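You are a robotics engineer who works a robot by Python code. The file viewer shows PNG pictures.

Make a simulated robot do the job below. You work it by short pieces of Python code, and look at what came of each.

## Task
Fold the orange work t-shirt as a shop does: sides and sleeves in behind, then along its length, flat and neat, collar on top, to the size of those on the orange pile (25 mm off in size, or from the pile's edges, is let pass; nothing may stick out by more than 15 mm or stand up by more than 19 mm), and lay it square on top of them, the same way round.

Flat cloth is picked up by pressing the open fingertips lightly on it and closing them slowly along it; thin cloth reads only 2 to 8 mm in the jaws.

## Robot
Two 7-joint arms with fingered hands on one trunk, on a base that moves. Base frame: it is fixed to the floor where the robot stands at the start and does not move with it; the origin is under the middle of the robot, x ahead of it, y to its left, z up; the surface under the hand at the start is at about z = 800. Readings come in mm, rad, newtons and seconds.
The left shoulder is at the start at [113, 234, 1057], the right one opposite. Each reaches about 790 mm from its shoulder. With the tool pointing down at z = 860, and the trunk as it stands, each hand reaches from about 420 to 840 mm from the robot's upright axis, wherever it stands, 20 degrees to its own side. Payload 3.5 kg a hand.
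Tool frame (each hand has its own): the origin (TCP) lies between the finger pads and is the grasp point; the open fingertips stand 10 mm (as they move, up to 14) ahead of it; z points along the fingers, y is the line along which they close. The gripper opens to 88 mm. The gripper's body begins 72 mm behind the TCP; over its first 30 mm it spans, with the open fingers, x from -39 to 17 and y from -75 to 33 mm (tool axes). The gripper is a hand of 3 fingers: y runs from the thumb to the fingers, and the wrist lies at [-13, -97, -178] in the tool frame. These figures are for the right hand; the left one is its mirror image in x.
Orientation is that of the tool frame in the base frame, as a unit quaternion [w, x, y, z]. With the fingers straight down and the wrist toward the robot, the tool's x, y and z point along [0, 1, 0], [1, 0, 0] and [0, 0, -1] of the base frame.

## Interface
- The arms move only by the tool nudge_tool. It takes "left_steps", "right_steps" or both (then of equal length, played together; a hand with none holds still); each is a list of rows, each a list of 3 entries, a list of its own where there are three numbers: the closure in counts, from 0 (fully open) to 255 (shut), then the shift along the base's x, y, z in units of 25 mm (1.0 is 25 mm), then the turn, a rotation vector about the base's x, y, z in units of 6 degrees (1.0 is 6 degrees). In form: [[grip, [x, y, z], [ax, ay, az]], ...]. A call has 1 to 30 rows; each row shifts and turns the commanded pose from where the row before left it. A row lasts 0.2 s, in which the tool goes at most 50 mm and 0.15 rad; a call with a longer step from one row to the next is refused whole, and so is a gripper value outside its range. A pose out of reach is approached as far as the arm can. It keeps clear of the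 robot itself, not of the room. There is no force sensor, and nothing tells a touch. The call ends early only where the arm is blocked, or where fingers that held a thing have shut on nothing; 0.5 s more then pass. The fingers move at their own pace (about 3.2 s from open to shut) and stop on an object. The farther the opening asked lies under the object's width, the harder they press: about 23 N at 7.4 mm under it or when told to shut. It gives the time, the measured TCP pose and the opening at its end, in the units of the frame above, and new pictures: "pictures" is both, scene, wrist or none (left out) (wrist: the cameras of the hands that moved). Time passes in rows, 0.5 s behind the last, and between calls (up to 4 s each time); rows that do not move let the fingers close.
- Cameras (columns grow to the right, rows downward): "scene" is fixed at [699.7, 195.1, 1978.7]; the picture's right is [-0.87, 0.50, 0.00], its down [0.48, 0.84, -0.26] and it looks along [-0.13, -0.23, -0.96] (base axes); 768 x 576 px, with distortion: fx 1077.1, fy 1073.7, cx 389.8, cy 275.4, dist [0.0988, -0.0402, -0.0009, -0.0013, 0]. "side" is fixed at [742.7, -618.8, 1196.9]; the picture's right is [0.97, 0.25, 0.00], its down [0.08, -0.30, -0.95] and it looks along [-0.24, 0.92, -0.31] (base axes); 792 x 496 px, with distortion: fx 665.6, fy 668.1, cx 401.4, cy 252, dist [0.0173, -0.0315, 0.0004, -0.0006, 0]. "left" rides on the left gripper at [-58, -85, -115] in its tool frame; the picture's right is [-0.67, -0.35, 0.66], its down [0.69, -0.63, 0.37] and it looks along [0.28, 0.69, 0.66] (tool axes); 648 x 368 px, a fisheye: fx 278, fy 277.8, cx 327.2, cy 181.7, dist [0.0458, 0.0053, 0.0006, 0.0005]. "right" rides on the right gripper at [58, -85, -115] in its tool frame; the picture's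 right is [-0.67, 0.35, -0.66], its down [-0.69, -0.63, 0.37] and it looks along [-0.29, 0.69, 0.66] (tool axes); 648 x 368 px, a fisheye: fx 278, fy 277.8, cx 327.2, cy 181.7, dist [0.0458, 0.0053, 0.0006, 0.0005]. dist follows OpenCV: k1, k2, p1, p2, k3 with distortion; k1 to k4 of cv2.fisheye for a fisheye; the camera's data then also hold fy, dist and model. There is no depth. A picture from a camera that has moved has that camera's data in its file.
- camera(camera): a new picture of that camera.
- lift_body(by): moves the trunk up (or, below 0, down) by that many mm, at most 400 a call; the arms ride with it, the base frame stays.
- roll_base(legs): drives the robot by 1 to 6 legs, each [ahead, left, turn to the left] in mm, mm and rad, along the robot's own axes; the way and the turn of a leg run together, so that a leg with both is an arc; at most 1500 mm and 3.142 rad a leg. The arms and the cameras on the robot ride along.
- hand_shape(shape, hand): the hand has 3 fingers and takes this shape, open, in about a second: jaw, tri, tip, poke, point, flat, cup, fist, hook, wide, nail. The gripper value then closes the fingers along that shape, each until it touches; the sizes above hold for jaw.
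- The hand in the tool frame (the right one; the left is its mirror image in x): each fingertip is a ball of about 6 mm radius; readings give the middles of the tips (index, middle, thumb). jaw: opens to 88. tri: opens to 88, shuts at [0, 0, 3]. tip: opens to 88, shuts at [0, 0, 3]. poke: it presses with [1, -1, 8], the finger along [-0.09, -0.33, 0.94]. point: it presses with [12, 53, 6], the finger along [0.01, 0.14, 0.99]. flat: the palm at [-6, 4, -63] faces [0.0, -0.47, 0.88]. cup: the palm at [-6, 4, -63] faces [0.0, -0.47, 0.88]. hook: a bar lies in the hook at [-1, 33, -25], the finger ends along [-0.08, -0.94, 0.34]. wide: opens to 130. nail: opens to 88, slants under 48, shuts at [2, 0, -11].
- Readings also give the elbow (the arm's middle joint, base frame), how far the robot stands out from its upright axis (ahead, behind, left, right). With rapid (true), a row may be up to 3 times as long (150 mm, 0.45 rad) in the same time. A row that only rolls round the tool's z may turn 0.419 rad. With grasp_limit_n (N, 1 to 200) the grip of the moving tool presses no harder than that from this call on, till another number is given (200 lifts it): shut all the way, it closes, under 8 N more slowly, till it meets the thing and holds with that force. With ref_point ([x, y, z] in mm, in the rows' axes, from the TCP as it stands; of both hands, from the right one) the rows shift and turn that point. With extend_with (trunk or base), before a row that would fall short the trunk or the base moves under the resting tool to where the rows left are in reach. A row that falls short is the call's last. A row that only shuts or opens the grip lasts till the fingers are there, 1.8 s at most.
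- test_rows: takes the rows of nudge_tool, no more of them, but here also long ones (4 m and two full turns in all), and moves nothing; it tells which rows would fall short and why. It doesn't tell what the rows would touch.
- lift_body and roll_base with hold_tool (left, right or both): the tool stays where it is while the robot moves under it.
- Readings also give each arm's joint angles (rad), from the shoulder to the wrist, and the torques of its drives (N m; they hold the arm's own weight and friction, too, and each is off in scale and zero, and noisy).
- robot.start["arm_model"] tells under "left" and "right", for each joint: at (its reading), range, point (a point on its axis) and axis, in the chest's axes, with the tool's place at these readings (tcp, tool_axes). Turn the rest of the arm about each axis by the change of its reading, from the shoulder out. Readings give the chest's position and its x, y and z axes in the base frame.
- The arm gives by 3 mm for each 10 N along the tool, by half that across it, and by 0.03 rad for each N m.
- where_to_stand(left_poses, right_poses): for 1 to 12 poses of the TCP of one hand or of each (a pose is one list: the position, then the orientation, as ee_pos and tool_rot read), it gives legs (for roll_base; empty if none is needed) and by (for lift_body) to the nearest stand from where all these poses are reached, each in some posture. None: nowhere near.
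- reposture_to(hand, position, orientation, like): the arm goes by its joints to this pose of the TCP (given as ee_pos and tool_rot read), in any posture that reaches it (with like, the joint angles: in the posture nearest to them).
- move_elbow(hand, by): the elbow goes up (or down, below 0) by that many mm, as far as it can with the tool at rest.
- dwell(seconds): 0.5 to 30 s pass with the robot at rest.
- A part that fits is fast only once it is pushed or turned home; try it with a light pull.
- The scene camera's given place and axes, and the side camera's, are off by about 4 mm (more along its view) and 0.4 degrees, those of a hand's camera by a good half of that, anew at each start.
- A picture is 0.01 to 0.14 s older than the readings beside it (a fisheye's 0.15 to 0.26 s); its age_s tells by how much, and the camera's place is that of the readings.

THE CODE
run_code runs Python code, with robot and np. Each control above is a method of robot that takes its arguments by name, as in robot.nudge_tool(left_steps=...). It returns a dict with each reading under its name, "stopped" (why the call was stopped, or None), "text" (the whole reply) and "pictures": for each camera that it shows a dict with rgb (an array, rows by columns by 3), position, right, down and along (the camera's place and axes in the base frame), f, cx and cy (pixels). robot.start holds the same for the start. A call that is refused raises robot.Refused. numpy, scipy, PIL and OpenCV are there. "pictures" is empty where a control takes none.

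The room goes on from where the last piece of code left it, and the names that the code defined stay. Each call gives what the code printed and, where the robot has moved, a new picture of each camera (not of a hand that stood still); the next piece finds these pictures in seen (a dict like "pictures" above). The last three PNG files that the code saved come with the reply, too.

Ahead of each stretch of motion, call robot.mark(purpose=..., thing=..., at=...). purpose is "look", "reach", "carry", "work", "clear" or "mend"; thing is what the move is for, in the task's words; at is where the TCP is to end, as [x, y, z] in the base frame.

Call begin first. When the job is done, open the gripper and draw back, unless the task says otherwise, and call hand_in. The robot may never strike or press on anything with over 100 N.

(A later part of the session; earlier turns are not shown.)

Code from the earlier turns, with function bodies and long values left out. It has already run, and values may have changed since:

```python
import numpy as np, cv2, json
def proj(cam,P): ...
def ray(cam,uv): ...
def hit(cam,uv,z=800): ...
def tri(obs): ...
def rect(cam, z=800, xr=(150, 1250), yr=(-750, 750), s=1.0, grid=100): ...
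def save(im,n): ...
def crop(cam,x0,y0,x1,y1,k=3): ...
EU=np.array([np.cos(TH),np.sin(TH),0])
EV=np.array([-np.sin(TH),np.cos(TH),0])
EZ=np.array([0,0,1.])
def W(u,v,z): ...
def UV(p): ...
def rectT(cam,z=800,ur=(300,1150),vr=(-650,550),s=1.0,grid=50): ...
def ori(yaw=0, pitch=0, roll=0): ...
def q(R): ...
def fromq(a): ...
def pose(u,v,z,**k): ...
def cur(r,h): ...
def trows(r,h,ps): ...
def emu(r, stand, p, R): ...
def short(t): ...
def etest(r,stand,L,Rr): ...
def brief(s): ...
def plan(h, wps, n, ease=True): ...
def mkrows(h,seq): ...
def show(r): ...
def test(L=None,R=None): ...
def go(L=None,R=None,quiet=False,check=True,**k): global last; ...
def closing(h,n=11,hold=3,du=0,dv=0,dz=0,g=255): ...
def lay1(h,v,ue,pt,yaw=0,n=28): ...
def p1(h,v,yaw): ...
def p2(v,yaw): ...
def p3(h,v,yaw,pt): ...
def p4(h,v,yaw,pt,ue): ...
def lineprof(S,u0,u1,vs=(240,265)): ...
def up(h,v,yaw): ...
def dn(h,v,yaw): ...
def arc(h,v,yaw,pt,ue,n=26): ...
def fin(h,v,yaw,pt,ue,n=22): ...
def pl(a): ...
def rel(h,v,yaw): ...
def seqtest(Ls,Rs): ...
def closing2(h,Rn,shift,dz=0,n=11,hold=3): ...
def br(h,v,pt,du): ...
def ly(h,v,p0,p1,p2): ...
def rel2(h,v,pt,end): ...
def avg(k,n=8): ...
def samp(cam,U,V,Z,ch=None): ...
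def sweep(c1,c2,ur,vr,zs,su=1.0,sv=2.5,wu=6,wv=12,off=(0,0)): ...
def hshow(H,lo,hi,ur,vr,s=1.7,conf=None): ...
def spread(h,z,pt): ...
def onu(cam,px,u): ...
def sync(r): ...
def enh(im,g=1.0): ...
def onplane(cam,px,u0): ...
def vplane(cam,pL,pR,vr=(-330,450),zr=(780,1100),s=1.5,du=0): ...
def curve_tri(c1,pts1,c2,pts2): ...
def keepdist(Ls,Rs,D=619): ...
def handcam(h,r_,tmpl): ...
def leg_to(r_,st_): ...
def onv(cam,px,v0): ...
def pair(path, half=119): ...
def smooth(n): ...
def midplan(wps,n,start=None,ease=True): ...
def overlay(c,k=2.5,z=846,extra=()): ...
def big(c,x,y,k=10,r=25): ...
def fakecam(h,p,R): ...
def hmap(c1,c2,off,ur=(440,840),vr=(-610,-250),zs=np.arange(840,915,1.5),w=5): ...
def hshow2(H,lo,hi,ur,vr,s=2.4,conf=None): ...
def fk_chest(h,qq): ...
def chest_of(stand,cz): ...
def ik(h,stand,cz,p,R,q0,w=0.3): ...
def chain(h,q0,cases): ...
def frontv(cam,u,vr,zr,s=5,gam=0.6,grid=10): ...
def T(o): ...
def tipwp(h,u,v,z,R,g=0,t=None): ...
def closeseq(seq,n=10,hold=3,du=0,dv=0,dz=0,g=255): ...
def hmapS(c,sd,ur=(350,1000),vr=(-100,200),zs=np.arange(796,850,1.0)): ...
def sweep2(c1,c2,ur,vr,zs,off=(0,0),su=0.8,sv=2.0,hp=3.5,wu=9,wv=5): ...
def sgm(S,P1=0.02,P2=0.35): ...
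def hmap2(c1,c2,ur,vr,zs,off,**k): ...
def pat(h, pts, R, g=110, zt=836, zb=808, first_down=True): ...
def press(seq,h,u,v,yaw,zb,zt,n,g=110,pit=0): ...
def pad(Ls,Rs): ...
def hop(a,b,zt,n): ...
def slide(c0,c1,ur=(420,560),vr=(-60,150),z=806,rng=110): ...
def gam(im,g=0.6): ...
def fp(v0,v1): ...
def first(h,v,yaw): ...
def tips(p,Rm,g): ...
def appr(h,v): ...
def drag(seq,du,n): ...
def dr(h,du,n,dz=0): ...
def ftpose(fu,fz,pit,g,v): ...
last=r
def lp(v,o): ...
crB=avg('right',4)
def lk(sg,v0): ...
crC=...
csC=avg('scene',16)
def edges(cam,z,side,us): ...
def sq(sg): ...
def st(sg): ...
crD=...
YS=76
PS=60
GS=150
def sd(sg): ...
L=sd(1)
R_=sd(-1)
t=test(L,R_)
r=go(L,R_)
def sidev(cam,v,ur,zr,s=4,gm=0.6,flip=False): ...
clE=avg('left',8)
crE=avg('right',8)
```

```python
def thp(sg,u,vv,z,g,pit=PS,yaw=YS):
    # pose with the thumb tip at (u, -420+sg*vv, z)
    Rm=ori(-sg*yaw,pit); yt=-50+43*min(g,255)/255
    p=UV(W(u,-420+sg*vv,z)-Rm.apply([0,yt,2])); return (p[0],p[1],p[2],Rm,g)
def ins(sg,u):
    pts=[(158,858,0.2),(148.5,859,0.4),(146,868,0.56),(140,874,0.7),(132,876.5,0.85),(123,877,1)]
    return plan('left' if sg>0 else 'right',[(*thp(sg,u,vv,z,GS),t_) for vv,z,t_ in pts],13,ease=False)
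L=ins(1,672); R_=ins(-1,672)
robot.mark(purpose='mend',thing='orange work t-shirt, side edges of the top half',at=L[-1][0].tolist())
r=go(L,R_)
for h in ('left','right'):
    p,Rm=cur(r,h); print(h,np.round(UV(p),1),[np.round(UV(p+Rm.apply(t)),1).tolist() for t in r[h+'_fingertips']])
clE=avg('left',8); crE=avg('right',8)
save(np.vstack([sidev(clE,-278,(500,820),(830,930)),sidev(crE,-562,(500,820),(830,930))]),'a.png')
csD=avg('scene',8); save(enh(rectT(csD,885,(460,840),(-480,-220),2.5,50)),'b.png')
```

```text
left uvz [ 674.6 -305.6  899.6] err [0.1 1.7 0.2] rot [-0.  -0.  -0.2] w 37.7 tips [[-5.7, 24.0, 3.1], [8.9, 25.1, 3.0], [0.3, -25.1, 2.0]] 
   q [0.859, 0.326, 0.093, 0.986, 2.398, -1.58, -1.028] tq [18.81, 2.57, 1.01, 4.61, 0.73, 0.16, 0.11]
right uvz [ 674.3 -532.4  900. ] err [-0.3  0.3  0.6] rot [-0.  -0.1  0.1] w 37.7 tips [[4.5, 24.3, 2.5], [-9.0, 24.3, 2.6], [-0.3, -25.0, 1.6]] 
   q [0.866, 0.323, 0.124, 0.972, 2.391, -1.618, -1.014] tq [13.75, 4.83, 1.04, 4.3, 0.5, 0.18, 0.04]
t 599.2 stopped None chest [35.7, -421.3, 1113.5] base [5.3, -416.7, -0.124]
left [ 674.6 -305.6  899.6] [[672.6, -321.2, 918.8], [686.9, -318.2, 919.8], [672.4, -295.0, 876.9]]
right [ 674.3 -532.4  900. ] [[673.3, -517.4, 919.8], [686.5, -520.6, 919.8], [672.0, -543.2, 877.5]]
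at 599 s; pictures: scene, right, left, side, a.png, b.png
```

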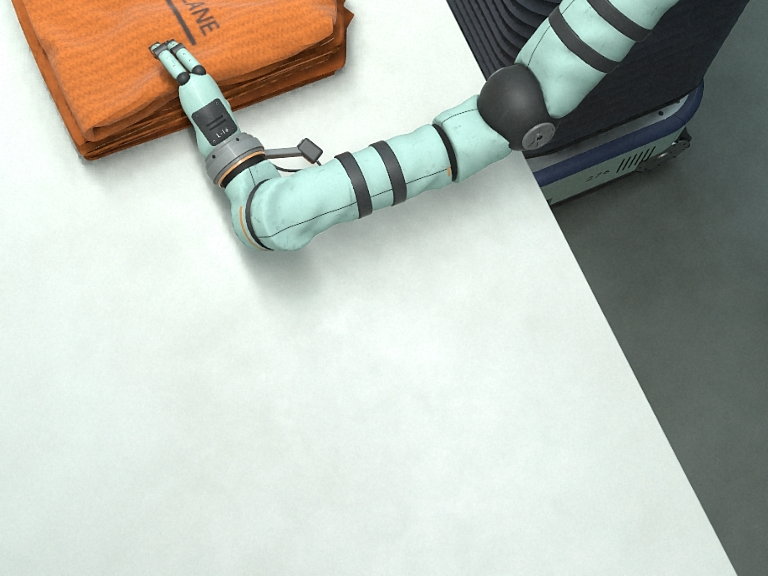

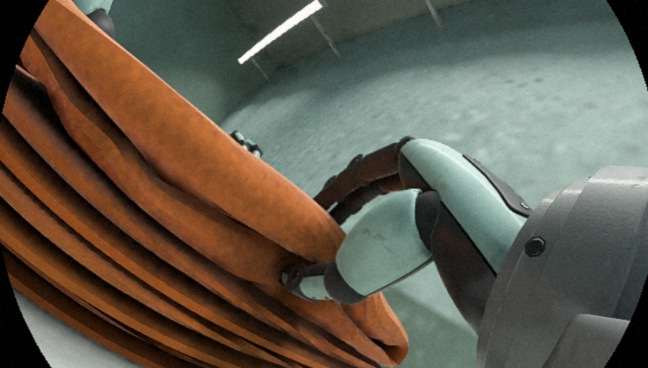

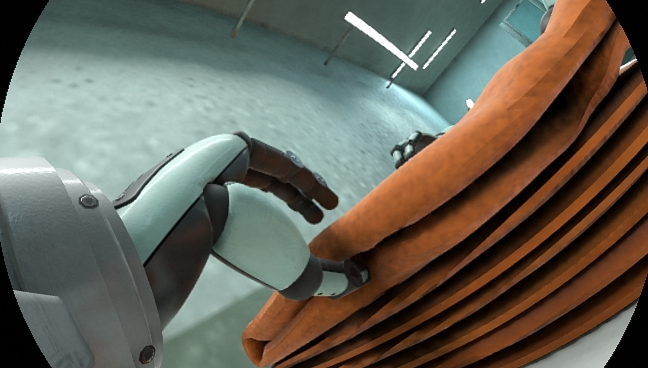

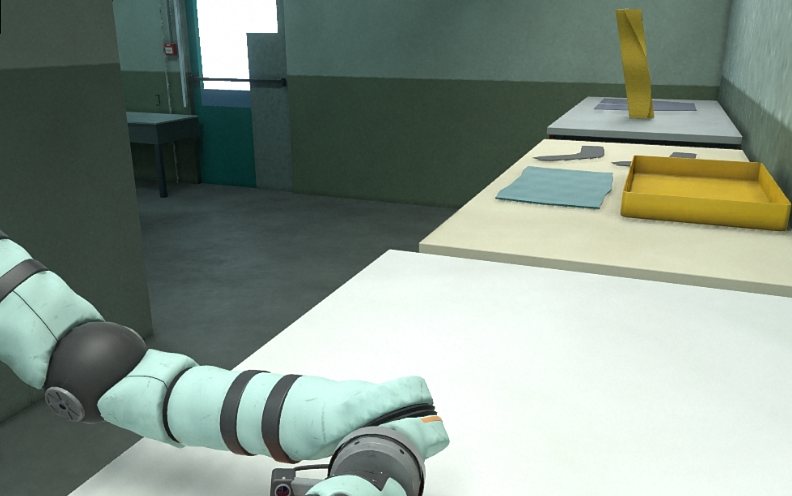

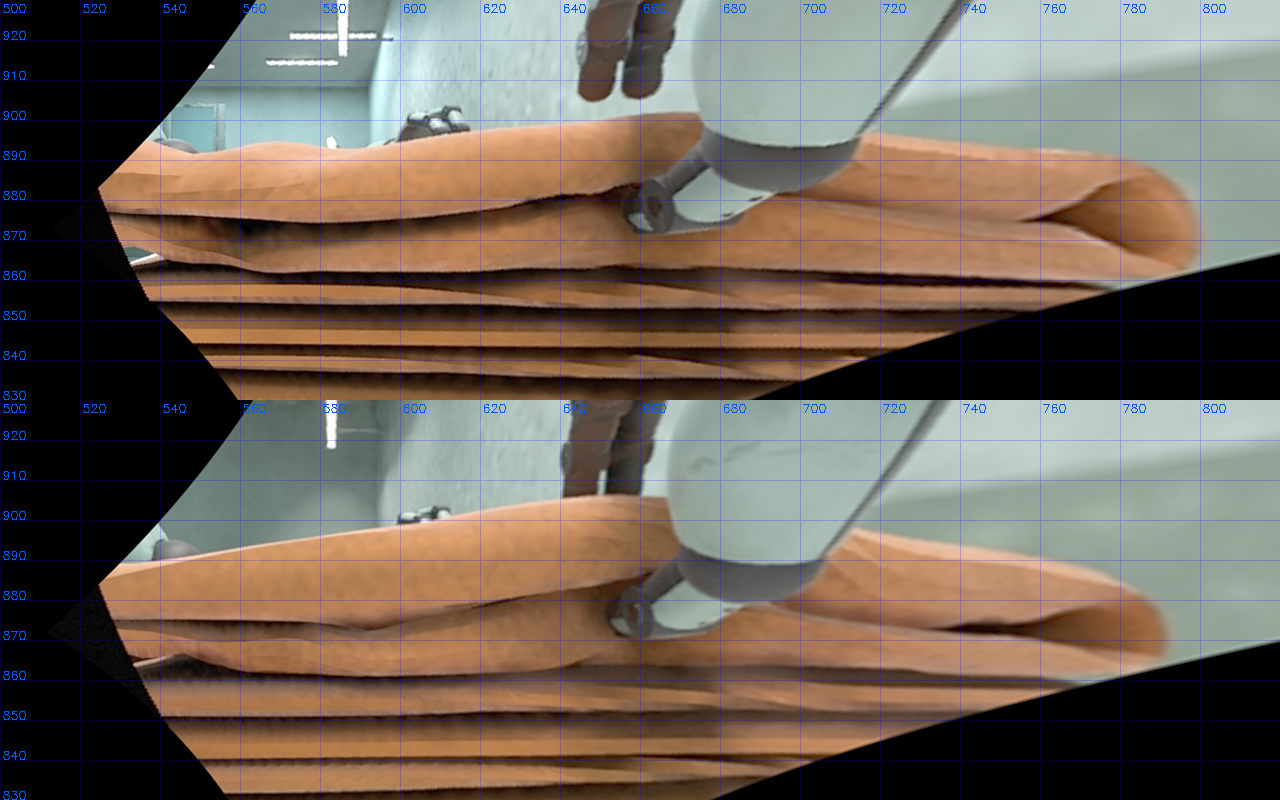

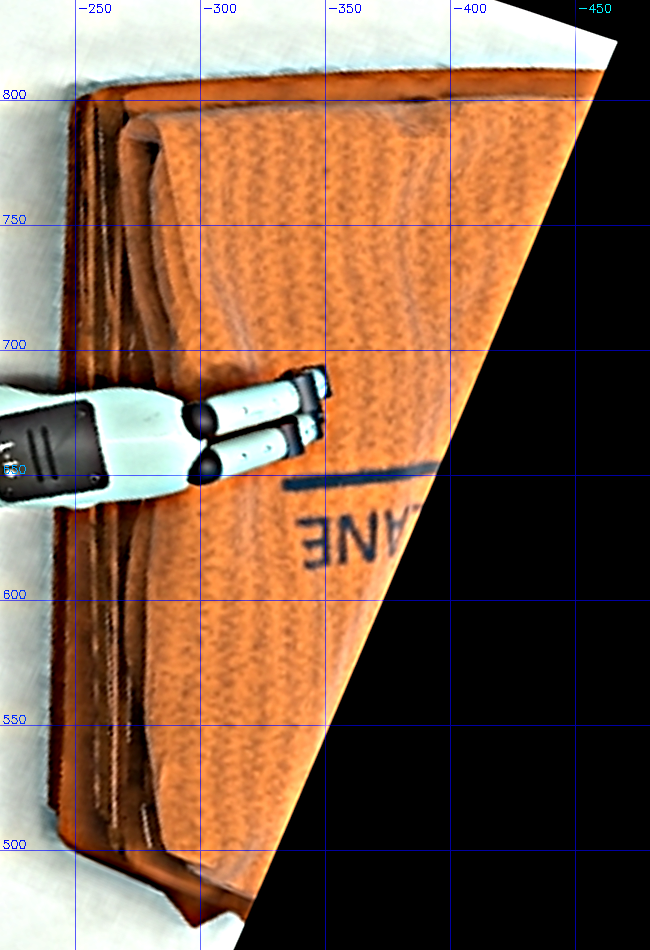

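```python
def ins2(sg,u):
    pts=[(126,884,0.3),(124,889,0.55),(114,887,1)]
    return plan('left' if sg>0 else 'right',[(*thp(sg,u,vv,z,GS),t_) for vv,z,t_ in pts],7,ease=False)
L=ins2(1,672); R_=ins2(-1,672)
robot.mark(purpose='mend',thing='orange work t-shirt, side edges of the top half',at=L[-1][0].tolist())
r=go(L,R_)
for h in ('left','right'):
    p,Rm=cur(r,h); print(h,np.round(UV(p),1),[np.round(UV(p+Rm.apply(t)),1).tolist() for t in r[h+'_fingertips']])
clE=avg('left',8); crE=avg('right',8)
save(np.vstack([sidev(clE,-285,(500,820),(830,940)),sidev(crE,-555,(500,820),(830,940))]),'a.png')
csD=avg('scene',8); save(enh(rectT(csD,885,(460,840),(-480,-220),2.5,50)),'b.png')
```

```text
left uvz [ 674.2 -315.2  909.1] err [-0.4  1.1 -0.3] rot [-0.  -0.1 -0. ] w 37.3 tips [[-5.7, 24.0, 3.1], [8.9, 25.1, 3.0], [0.3, -25.1, 2.0]] 
   q [0.857, 0.318, 0.084, 1.03, 2.374, -1.546, -1.007] tq [19.01, 2.45, 1.07, 4.75, 0.69, 0.19, 0.11]
right uvz [ 674.5 -523.1  909.4] err [-0.1  0.6  0. ] rot [-0.  -0.2  0. ] w 37.7 tips [[4.5, 24.3, 2.5], [-9.0, 24.3, 2.6], [-0.3, -25.0, 1.6]] 
   q [0.866, 0.312, 0.115, 1.014, 2.368, -1.585, -0.991] tq [14.6, 3.73, 1.14, 4.07, 0.33, 0.38, -0.05]
t 601.1 stopped None chest [35.7, -421.5, 1113.4] base [5.3, -416.7, -0.124]
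left [ 674.2 -315.2  909.1] [[672.2, -330.8, 928.3], [686.5, -327.8, 929.4], [671.9, -304.6, 886.4]]
right [ 674.5 -523.1  909.4] [[673.5, -508.1, 929.2], [686.6, -511.3, 929.2], [672.1, -534.0, 886.9]]
at 601 s; pictures: scene, right, left, side, a.png, b.png
```

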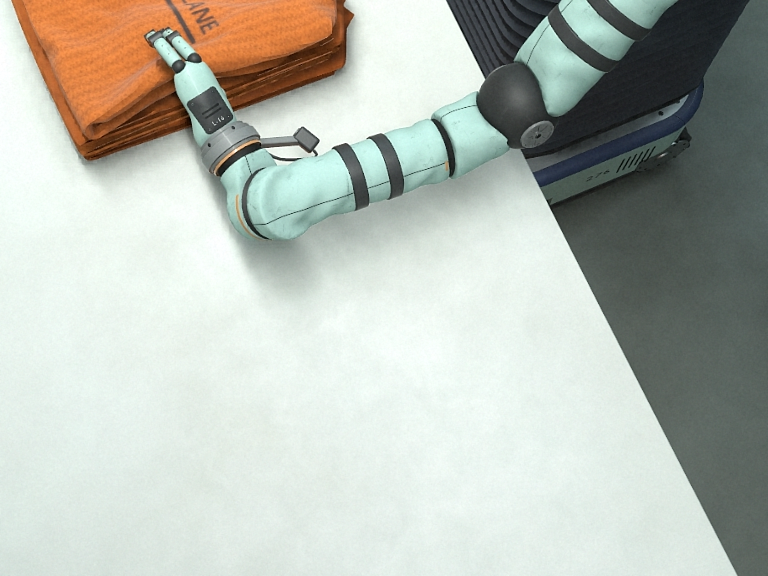

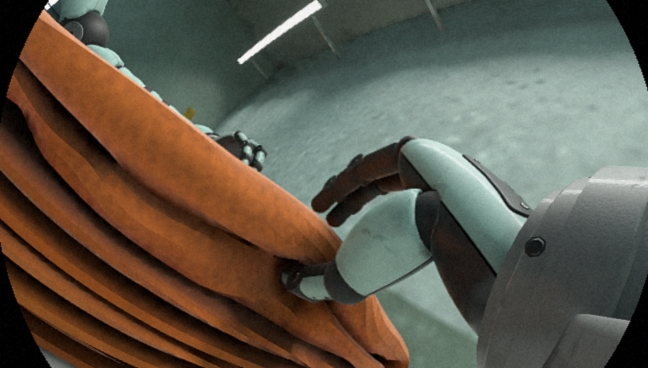

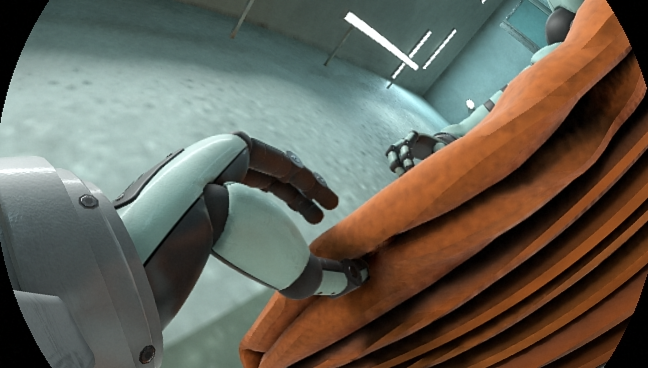

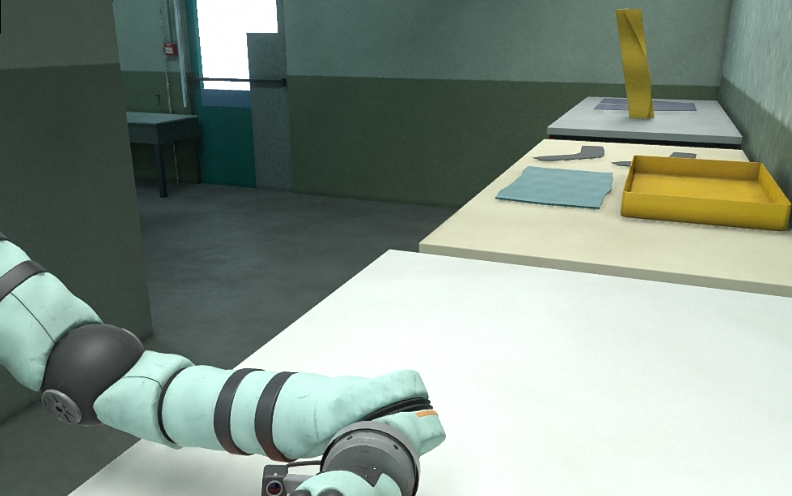

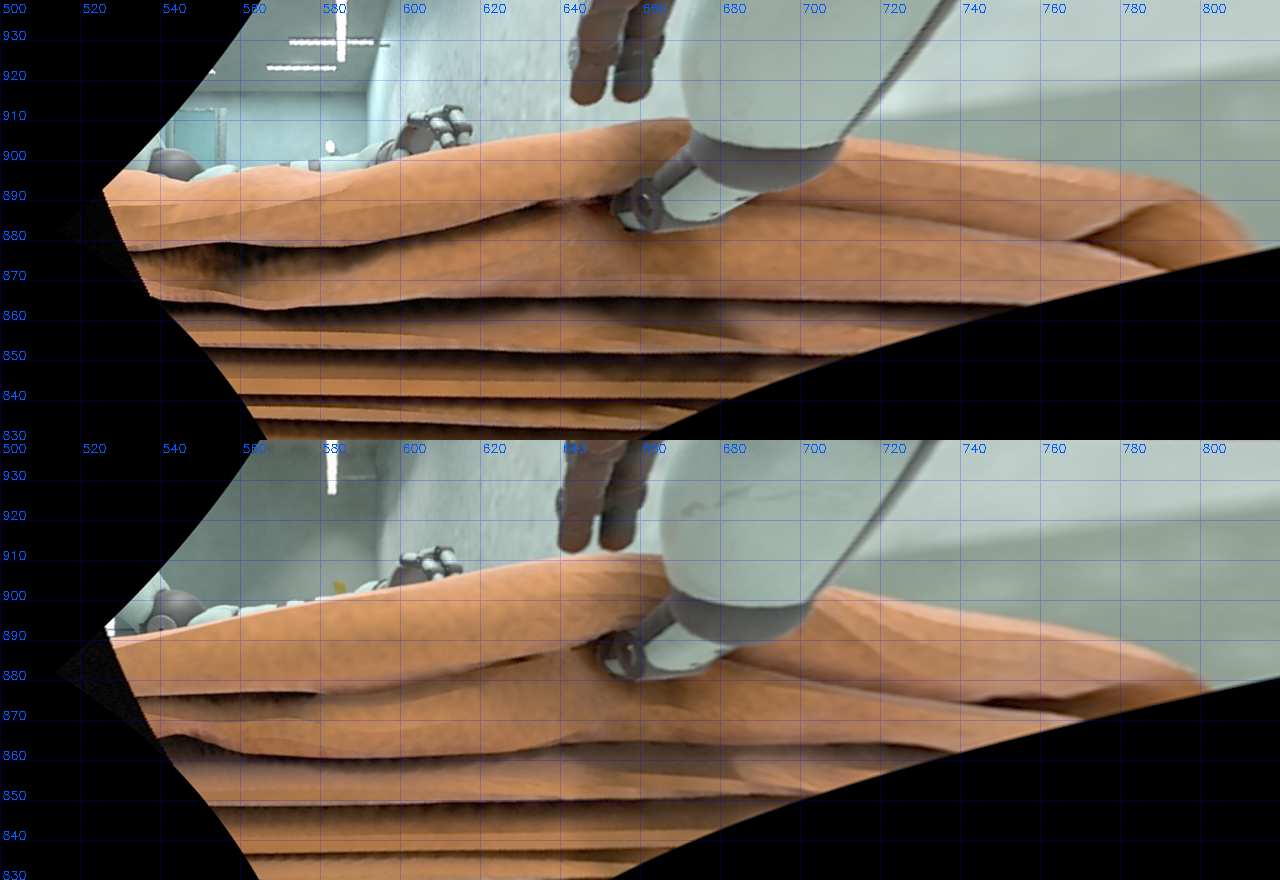

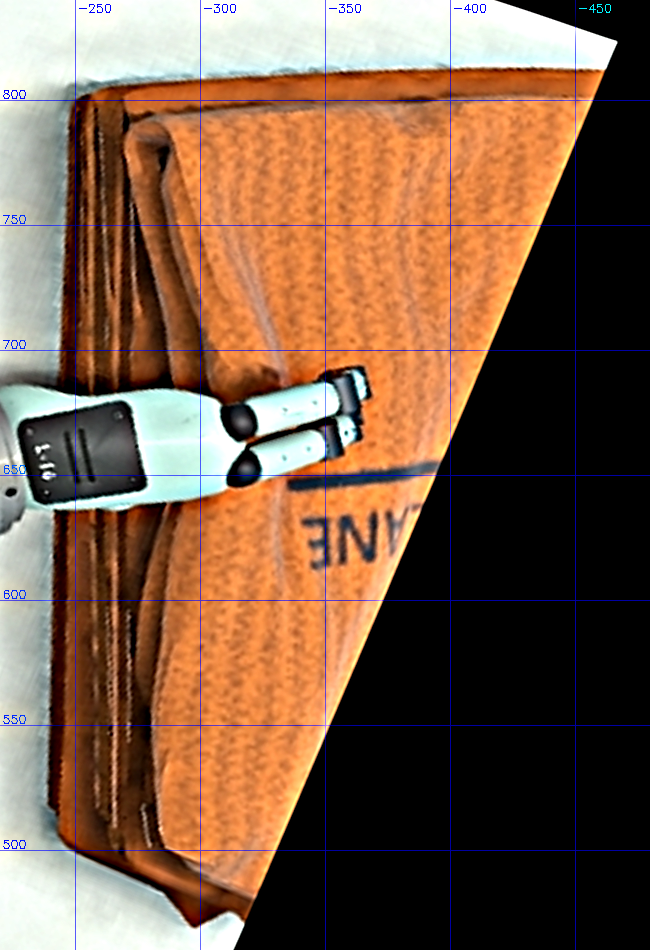

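```python
A=rectT(csC,878,(560,820),(-460,-250),3,50); B=rectT(csD,878,(560,820),(-460,-250),3,50)
def sh(im):
    f=cv2.GaussianBlur(im.astype(np.float32),(0,0),5); return np.clip((f-[205,115,60])*3+[190,120,70],0,255).astype(np.uint8)
save(np.vstack([np.hstack([enh(A),enh(B)]),np.hstack([sh(A),sh(B)])]),'a.png')
save(np.vstack([cv2.resize(gam(clE['rgb'][100:368,200:648],0.7),None,fx=2.6,fy=2.6,interpolation=cv2.INTER_CUBIC),cv2.resize(gam(crE['rgb'][100:368,0:448],0.7),None,fx=2.6,fy=2.6,interpolation=cv2.INTER_CUBIC)]),'b.png')
```

```text
at 601 s; pictures: a.png, b.png
```

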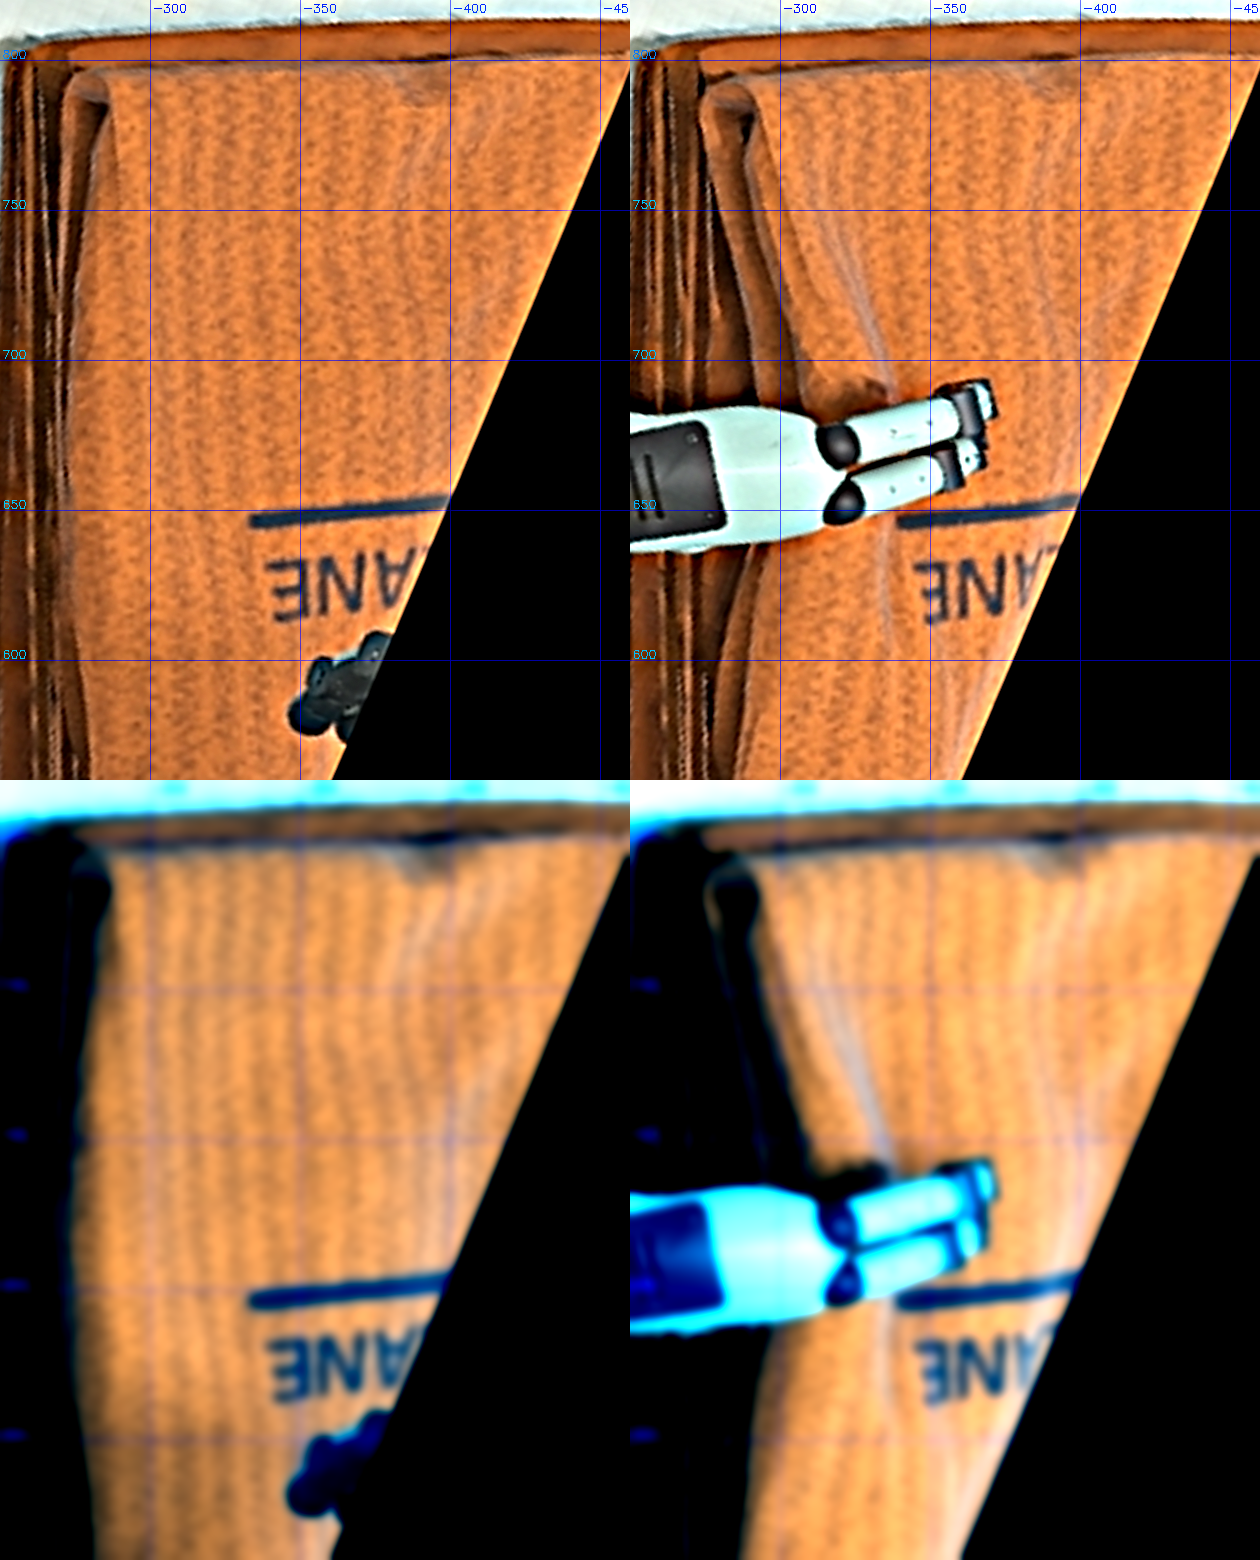

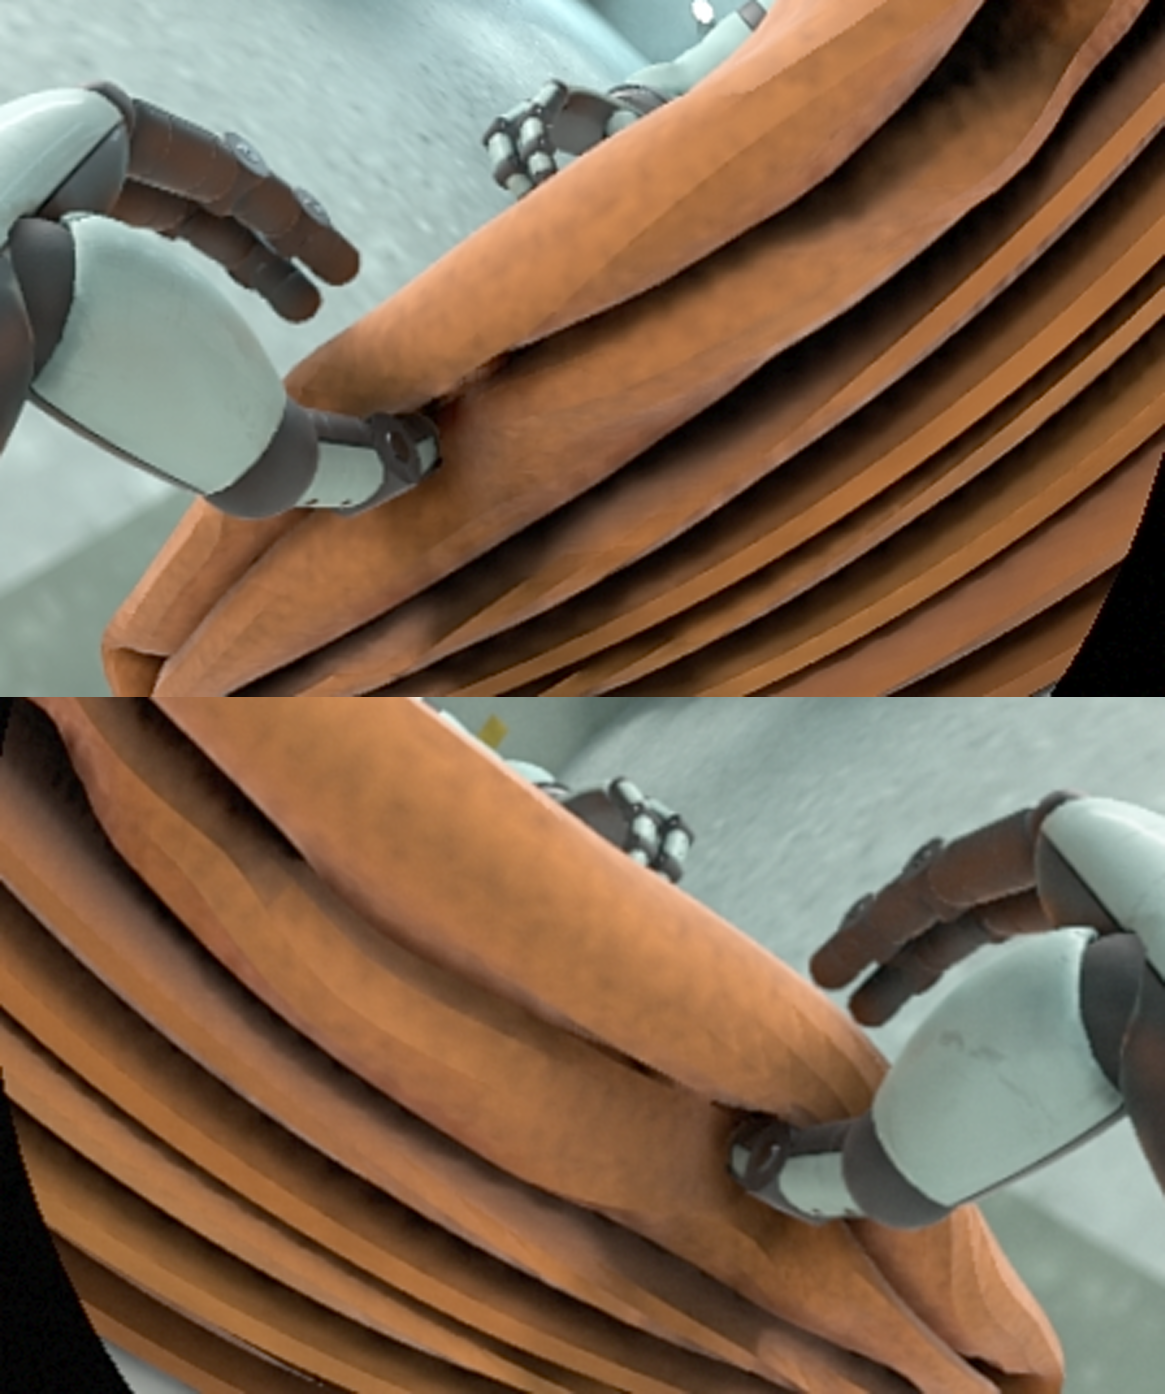

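```python
def outp(sg,u):
    pts=[(126,883,0.2),(137,875,0.4),(147,868,0.58),(163,863,0.8),(182,868,1)]
    return plan('left' if sg>0 else 'right',[(*thp(sg,u,vv,z,GS),t_) for vv,z,t_ in pts],11,ease=False)
L=outp(1,672); R_=outp(-1,672)
robot.mark(purpose='mend',thing='orange work t-shirt, let the side edges go',at=L[-1][0].tolist())
r=go(L,R_)
clE=avg('left',8); crE=avg('right',8)
save(np.vstack([sidev(clE,-275,(470,820),(820,920)),sidev(crE,-565,(470,820),(820,920))]),'a.png')
csD=avg('scene',8); save(np.hstack([enh(rectT(csC,878,(460,840),(-480,-220),2.5,50)),enh(rectT(csD,878,(460,840),(-480,-220),2.5,50))]),'b.png')
```

```text
left uvz [ 674.5 -247.8  890.4] err [-0.1  0.5  0. ] rot [-0.  -0.  -0.2] w 38.0 tips [[-5.7, 24.0, 3.1], [8.9, 25.1, 3.0], [0.3, -25.1, 2.0]] 
   q [0.874, 0.414, 0.14, 0.857, 2.515, -1.74, -1.025] tq [18.94, 3.21, 1.33, 4.48, 0.74, 0.18, 0.09]
right uvz [ 674.5 -590.9  891.3] err [-0.   0.8  0.9] rot [-0.  -0.2  0. ] w 37.7 tips [[4.5, 24.3, 2.5], [-9.0, 24.3, 2.6], [-0.3, -25.0, 1.6]] 
   q [0.888, 0.414, 0.169, 0.829, 2.512, -1.782, -1.012] tq [13.86, 5.26, 1.11, 4.29, 0.36, 0.32, 0.05]
t 604.5 stopped None chest [35.8, -421.4, 1113.4] base [5.3, -416.7, -0.124]
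at 604 s; pictures: scene, right, left, side, a.png, b.png
```

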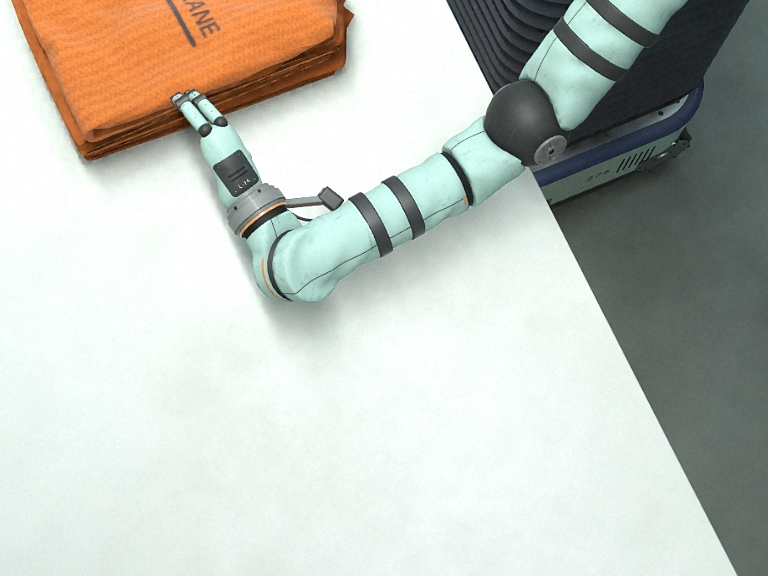

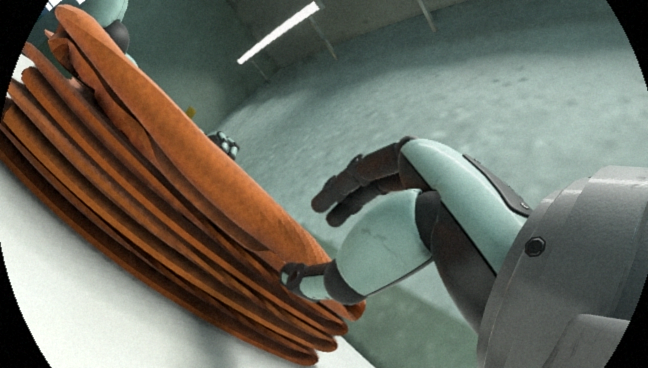

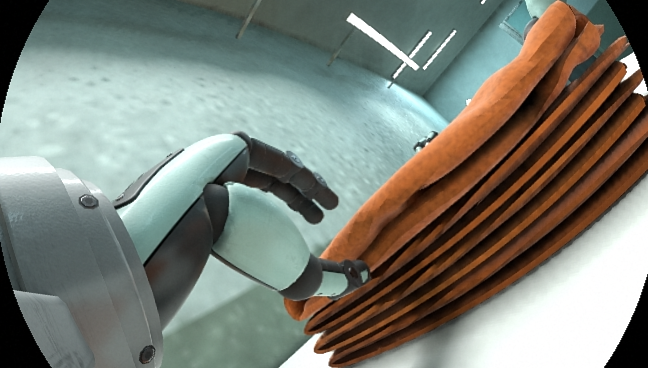

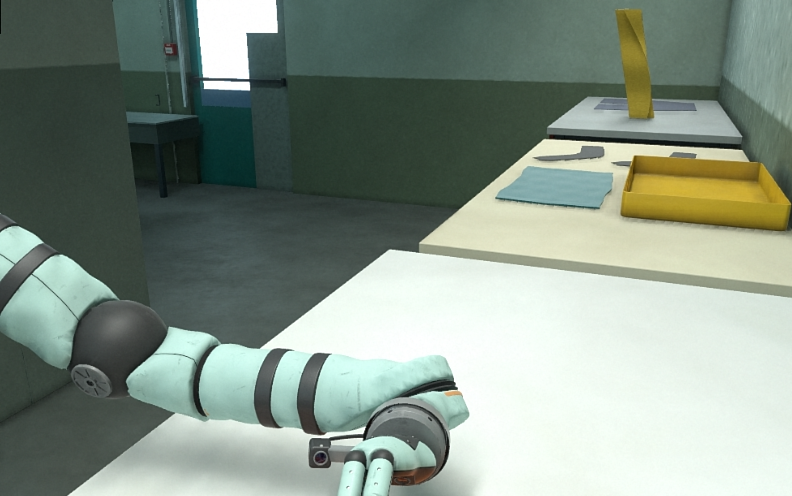

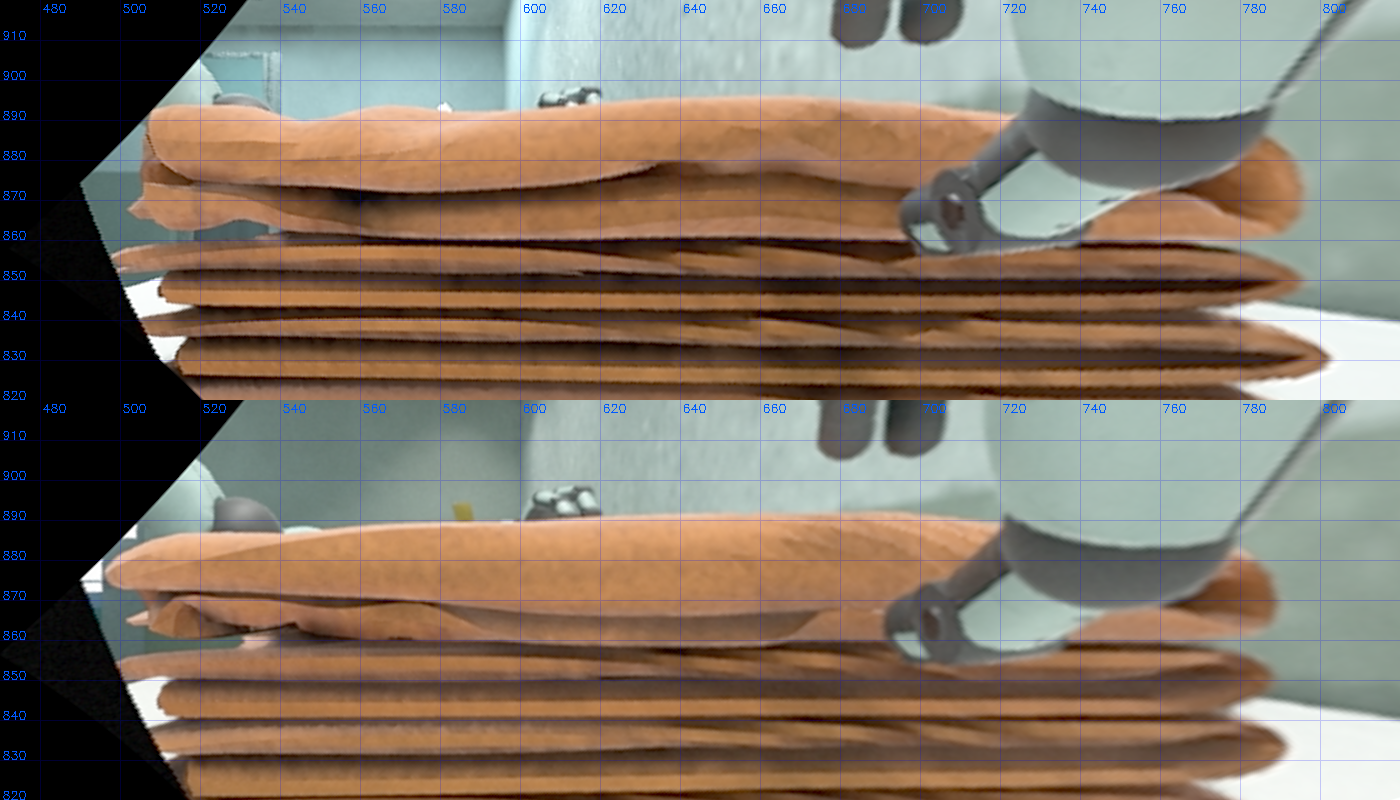

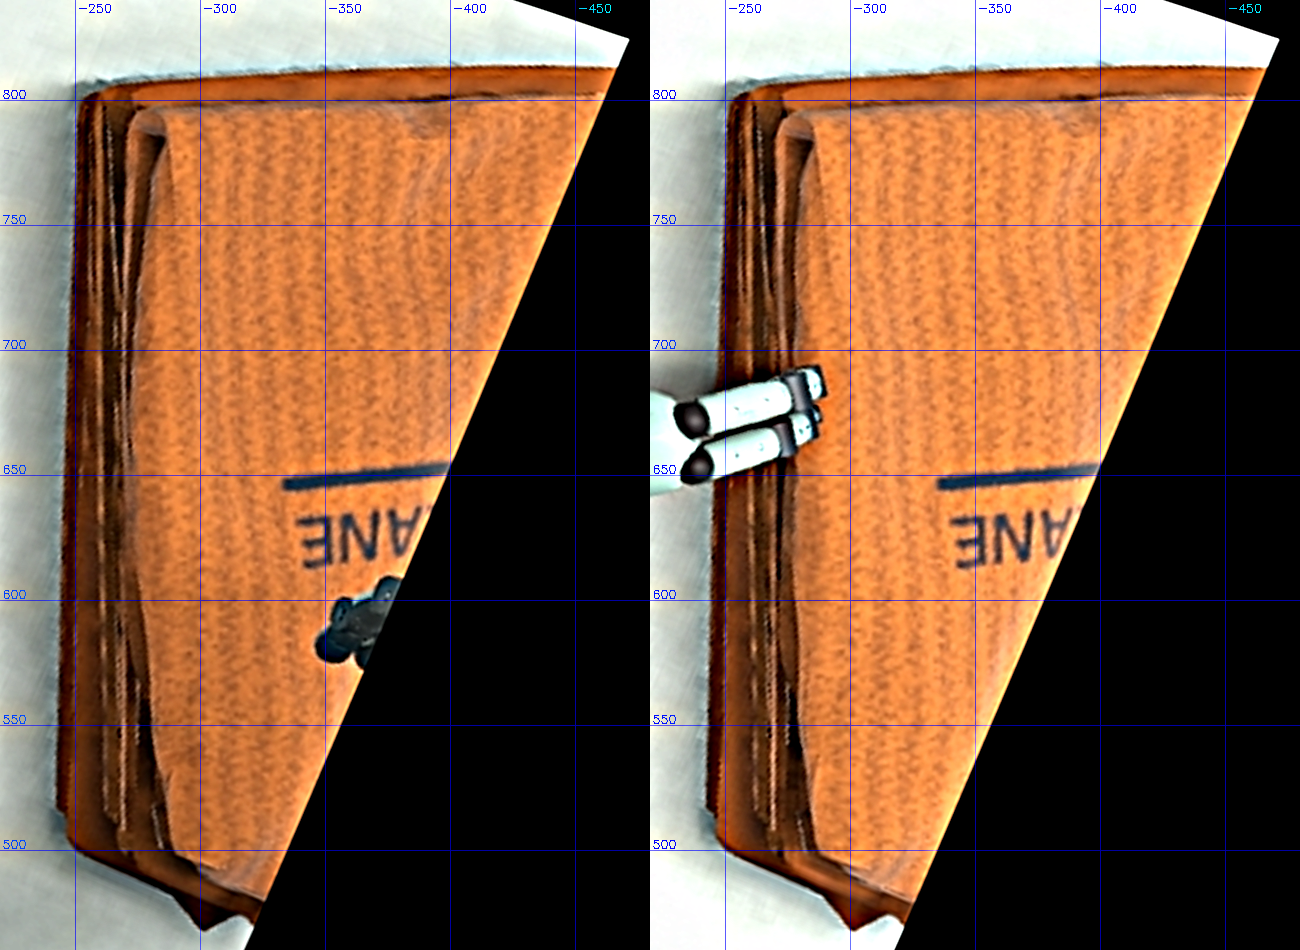

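```python
def bk(sg):
    h='left' if sg>0 else 'right'
    return plan(h,[(662,-420+sg*184,922,ori(-sg*58,56),GS,0.25),(580,-420+sg*158,934,ori(-sg*24,45),135,0.65),(512,-420+sg*118,922,ori(0,35),125,1)],18)
L=bk(1); R_=bk(-1)
t=test(L,R_); print(brief(t))
for a in L[::2]:
    print(UV(a[0]).round(0),round(a[2]),tips(*a))
if 'every row is in reach' in t:
    robot.mark(purpose='mend',thing='orange work t-shirt, reach for the shoulders',at=L[-1][0].tolist())
    r=go(L,R_,check=False)
    clF=avg('left',8); crF=avg('right',8)
    save(np.vstack([frontv(clF,490,(-580,-260),(825,925),4),frontv(crF,490,(-580,-260),(825,925),4)]),'c.png')
    print(UV(np.array(clF['position'])),UV(np.array(crF['position'])))
```

```text
every row is in reach | 
[ 674. -247.  893.] 150 [array([ 678., -261.,  913.]), array([ 672., -236.,  871.])]
[ 671. -240.  908.] 150 [array([ 677., -254.,  927.]), array([ 667., -230.,  886.])]
[ 663. -236.  921.] 150 [array([ 671., -250.,  940.]), array([ 656., -226.,  900.])]
[ 645. -240.  928.] 145 [array([ 657., -252.,  946.]), array([ 635., -229.,  906.])]
[ 615. -249.  932.] 141 [array([ 630., -260.,  949.]), array([ 602., -240.,  911.])]
[ 584. -260.  934.] 136 [array([ 603., -269.,  951.]), array([ 568., -253.,  913.])]
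[ 558. -272.  933.] 132 [array([ 580., -279.,  949.]), array([ 540., -267.,  913.])]
[ 533. -287.  928.] 128 [array([ 557., -290.,  943.]), array([ 512., -285.,  909.])]
[ 516. -299.  923.] 126 [array([ 540., -300.,  937.]), array([ 493., -299.,  905.])]
left uvz [ 511.5 -300.8  921.8] err [-0.5  1.2 -0.2] rot [ 0.2 -0.3 -0.1] w 43.9 tips [[-4.1, 28.5, 2.3], [9.5, 27.8, 2.6], [-0.5, -28.2, 2.0]] 
   q [0.208, -0.002, -0.442, 2.454, -0.052, -1.531, 0.764] tq [7.33, -1.91, -0.01, 3.91, -0.07, 0.27, 0.11]
right uvz [ 511.6 -537.   922.3] err [-0.4  1.   0.3] rot [-0.3 -0.   0. ] w 43.5 tips [[4.8, 27.3, 3.3], [-9.3, 27.9, 2.4], [0.1, -28.2, 1.8]] 
   q [0.206, 0.007, -0.417, 2.463, -0.021, -1.531, 0.749] tq [5.43, -1.38, -0.38, 2.92, -0.23, 0.38, 0.04]
t 609.0 stopped None chest [33.3, -421.1, 1113.7] base [5.3, -416.7, -0.124]
[ 376.53561648 -358.78125581  966.        ] [ 375.61132734 -478.75711042  967.3       ]
at 609 s; pictures: scene, right, left, side, c.png
```

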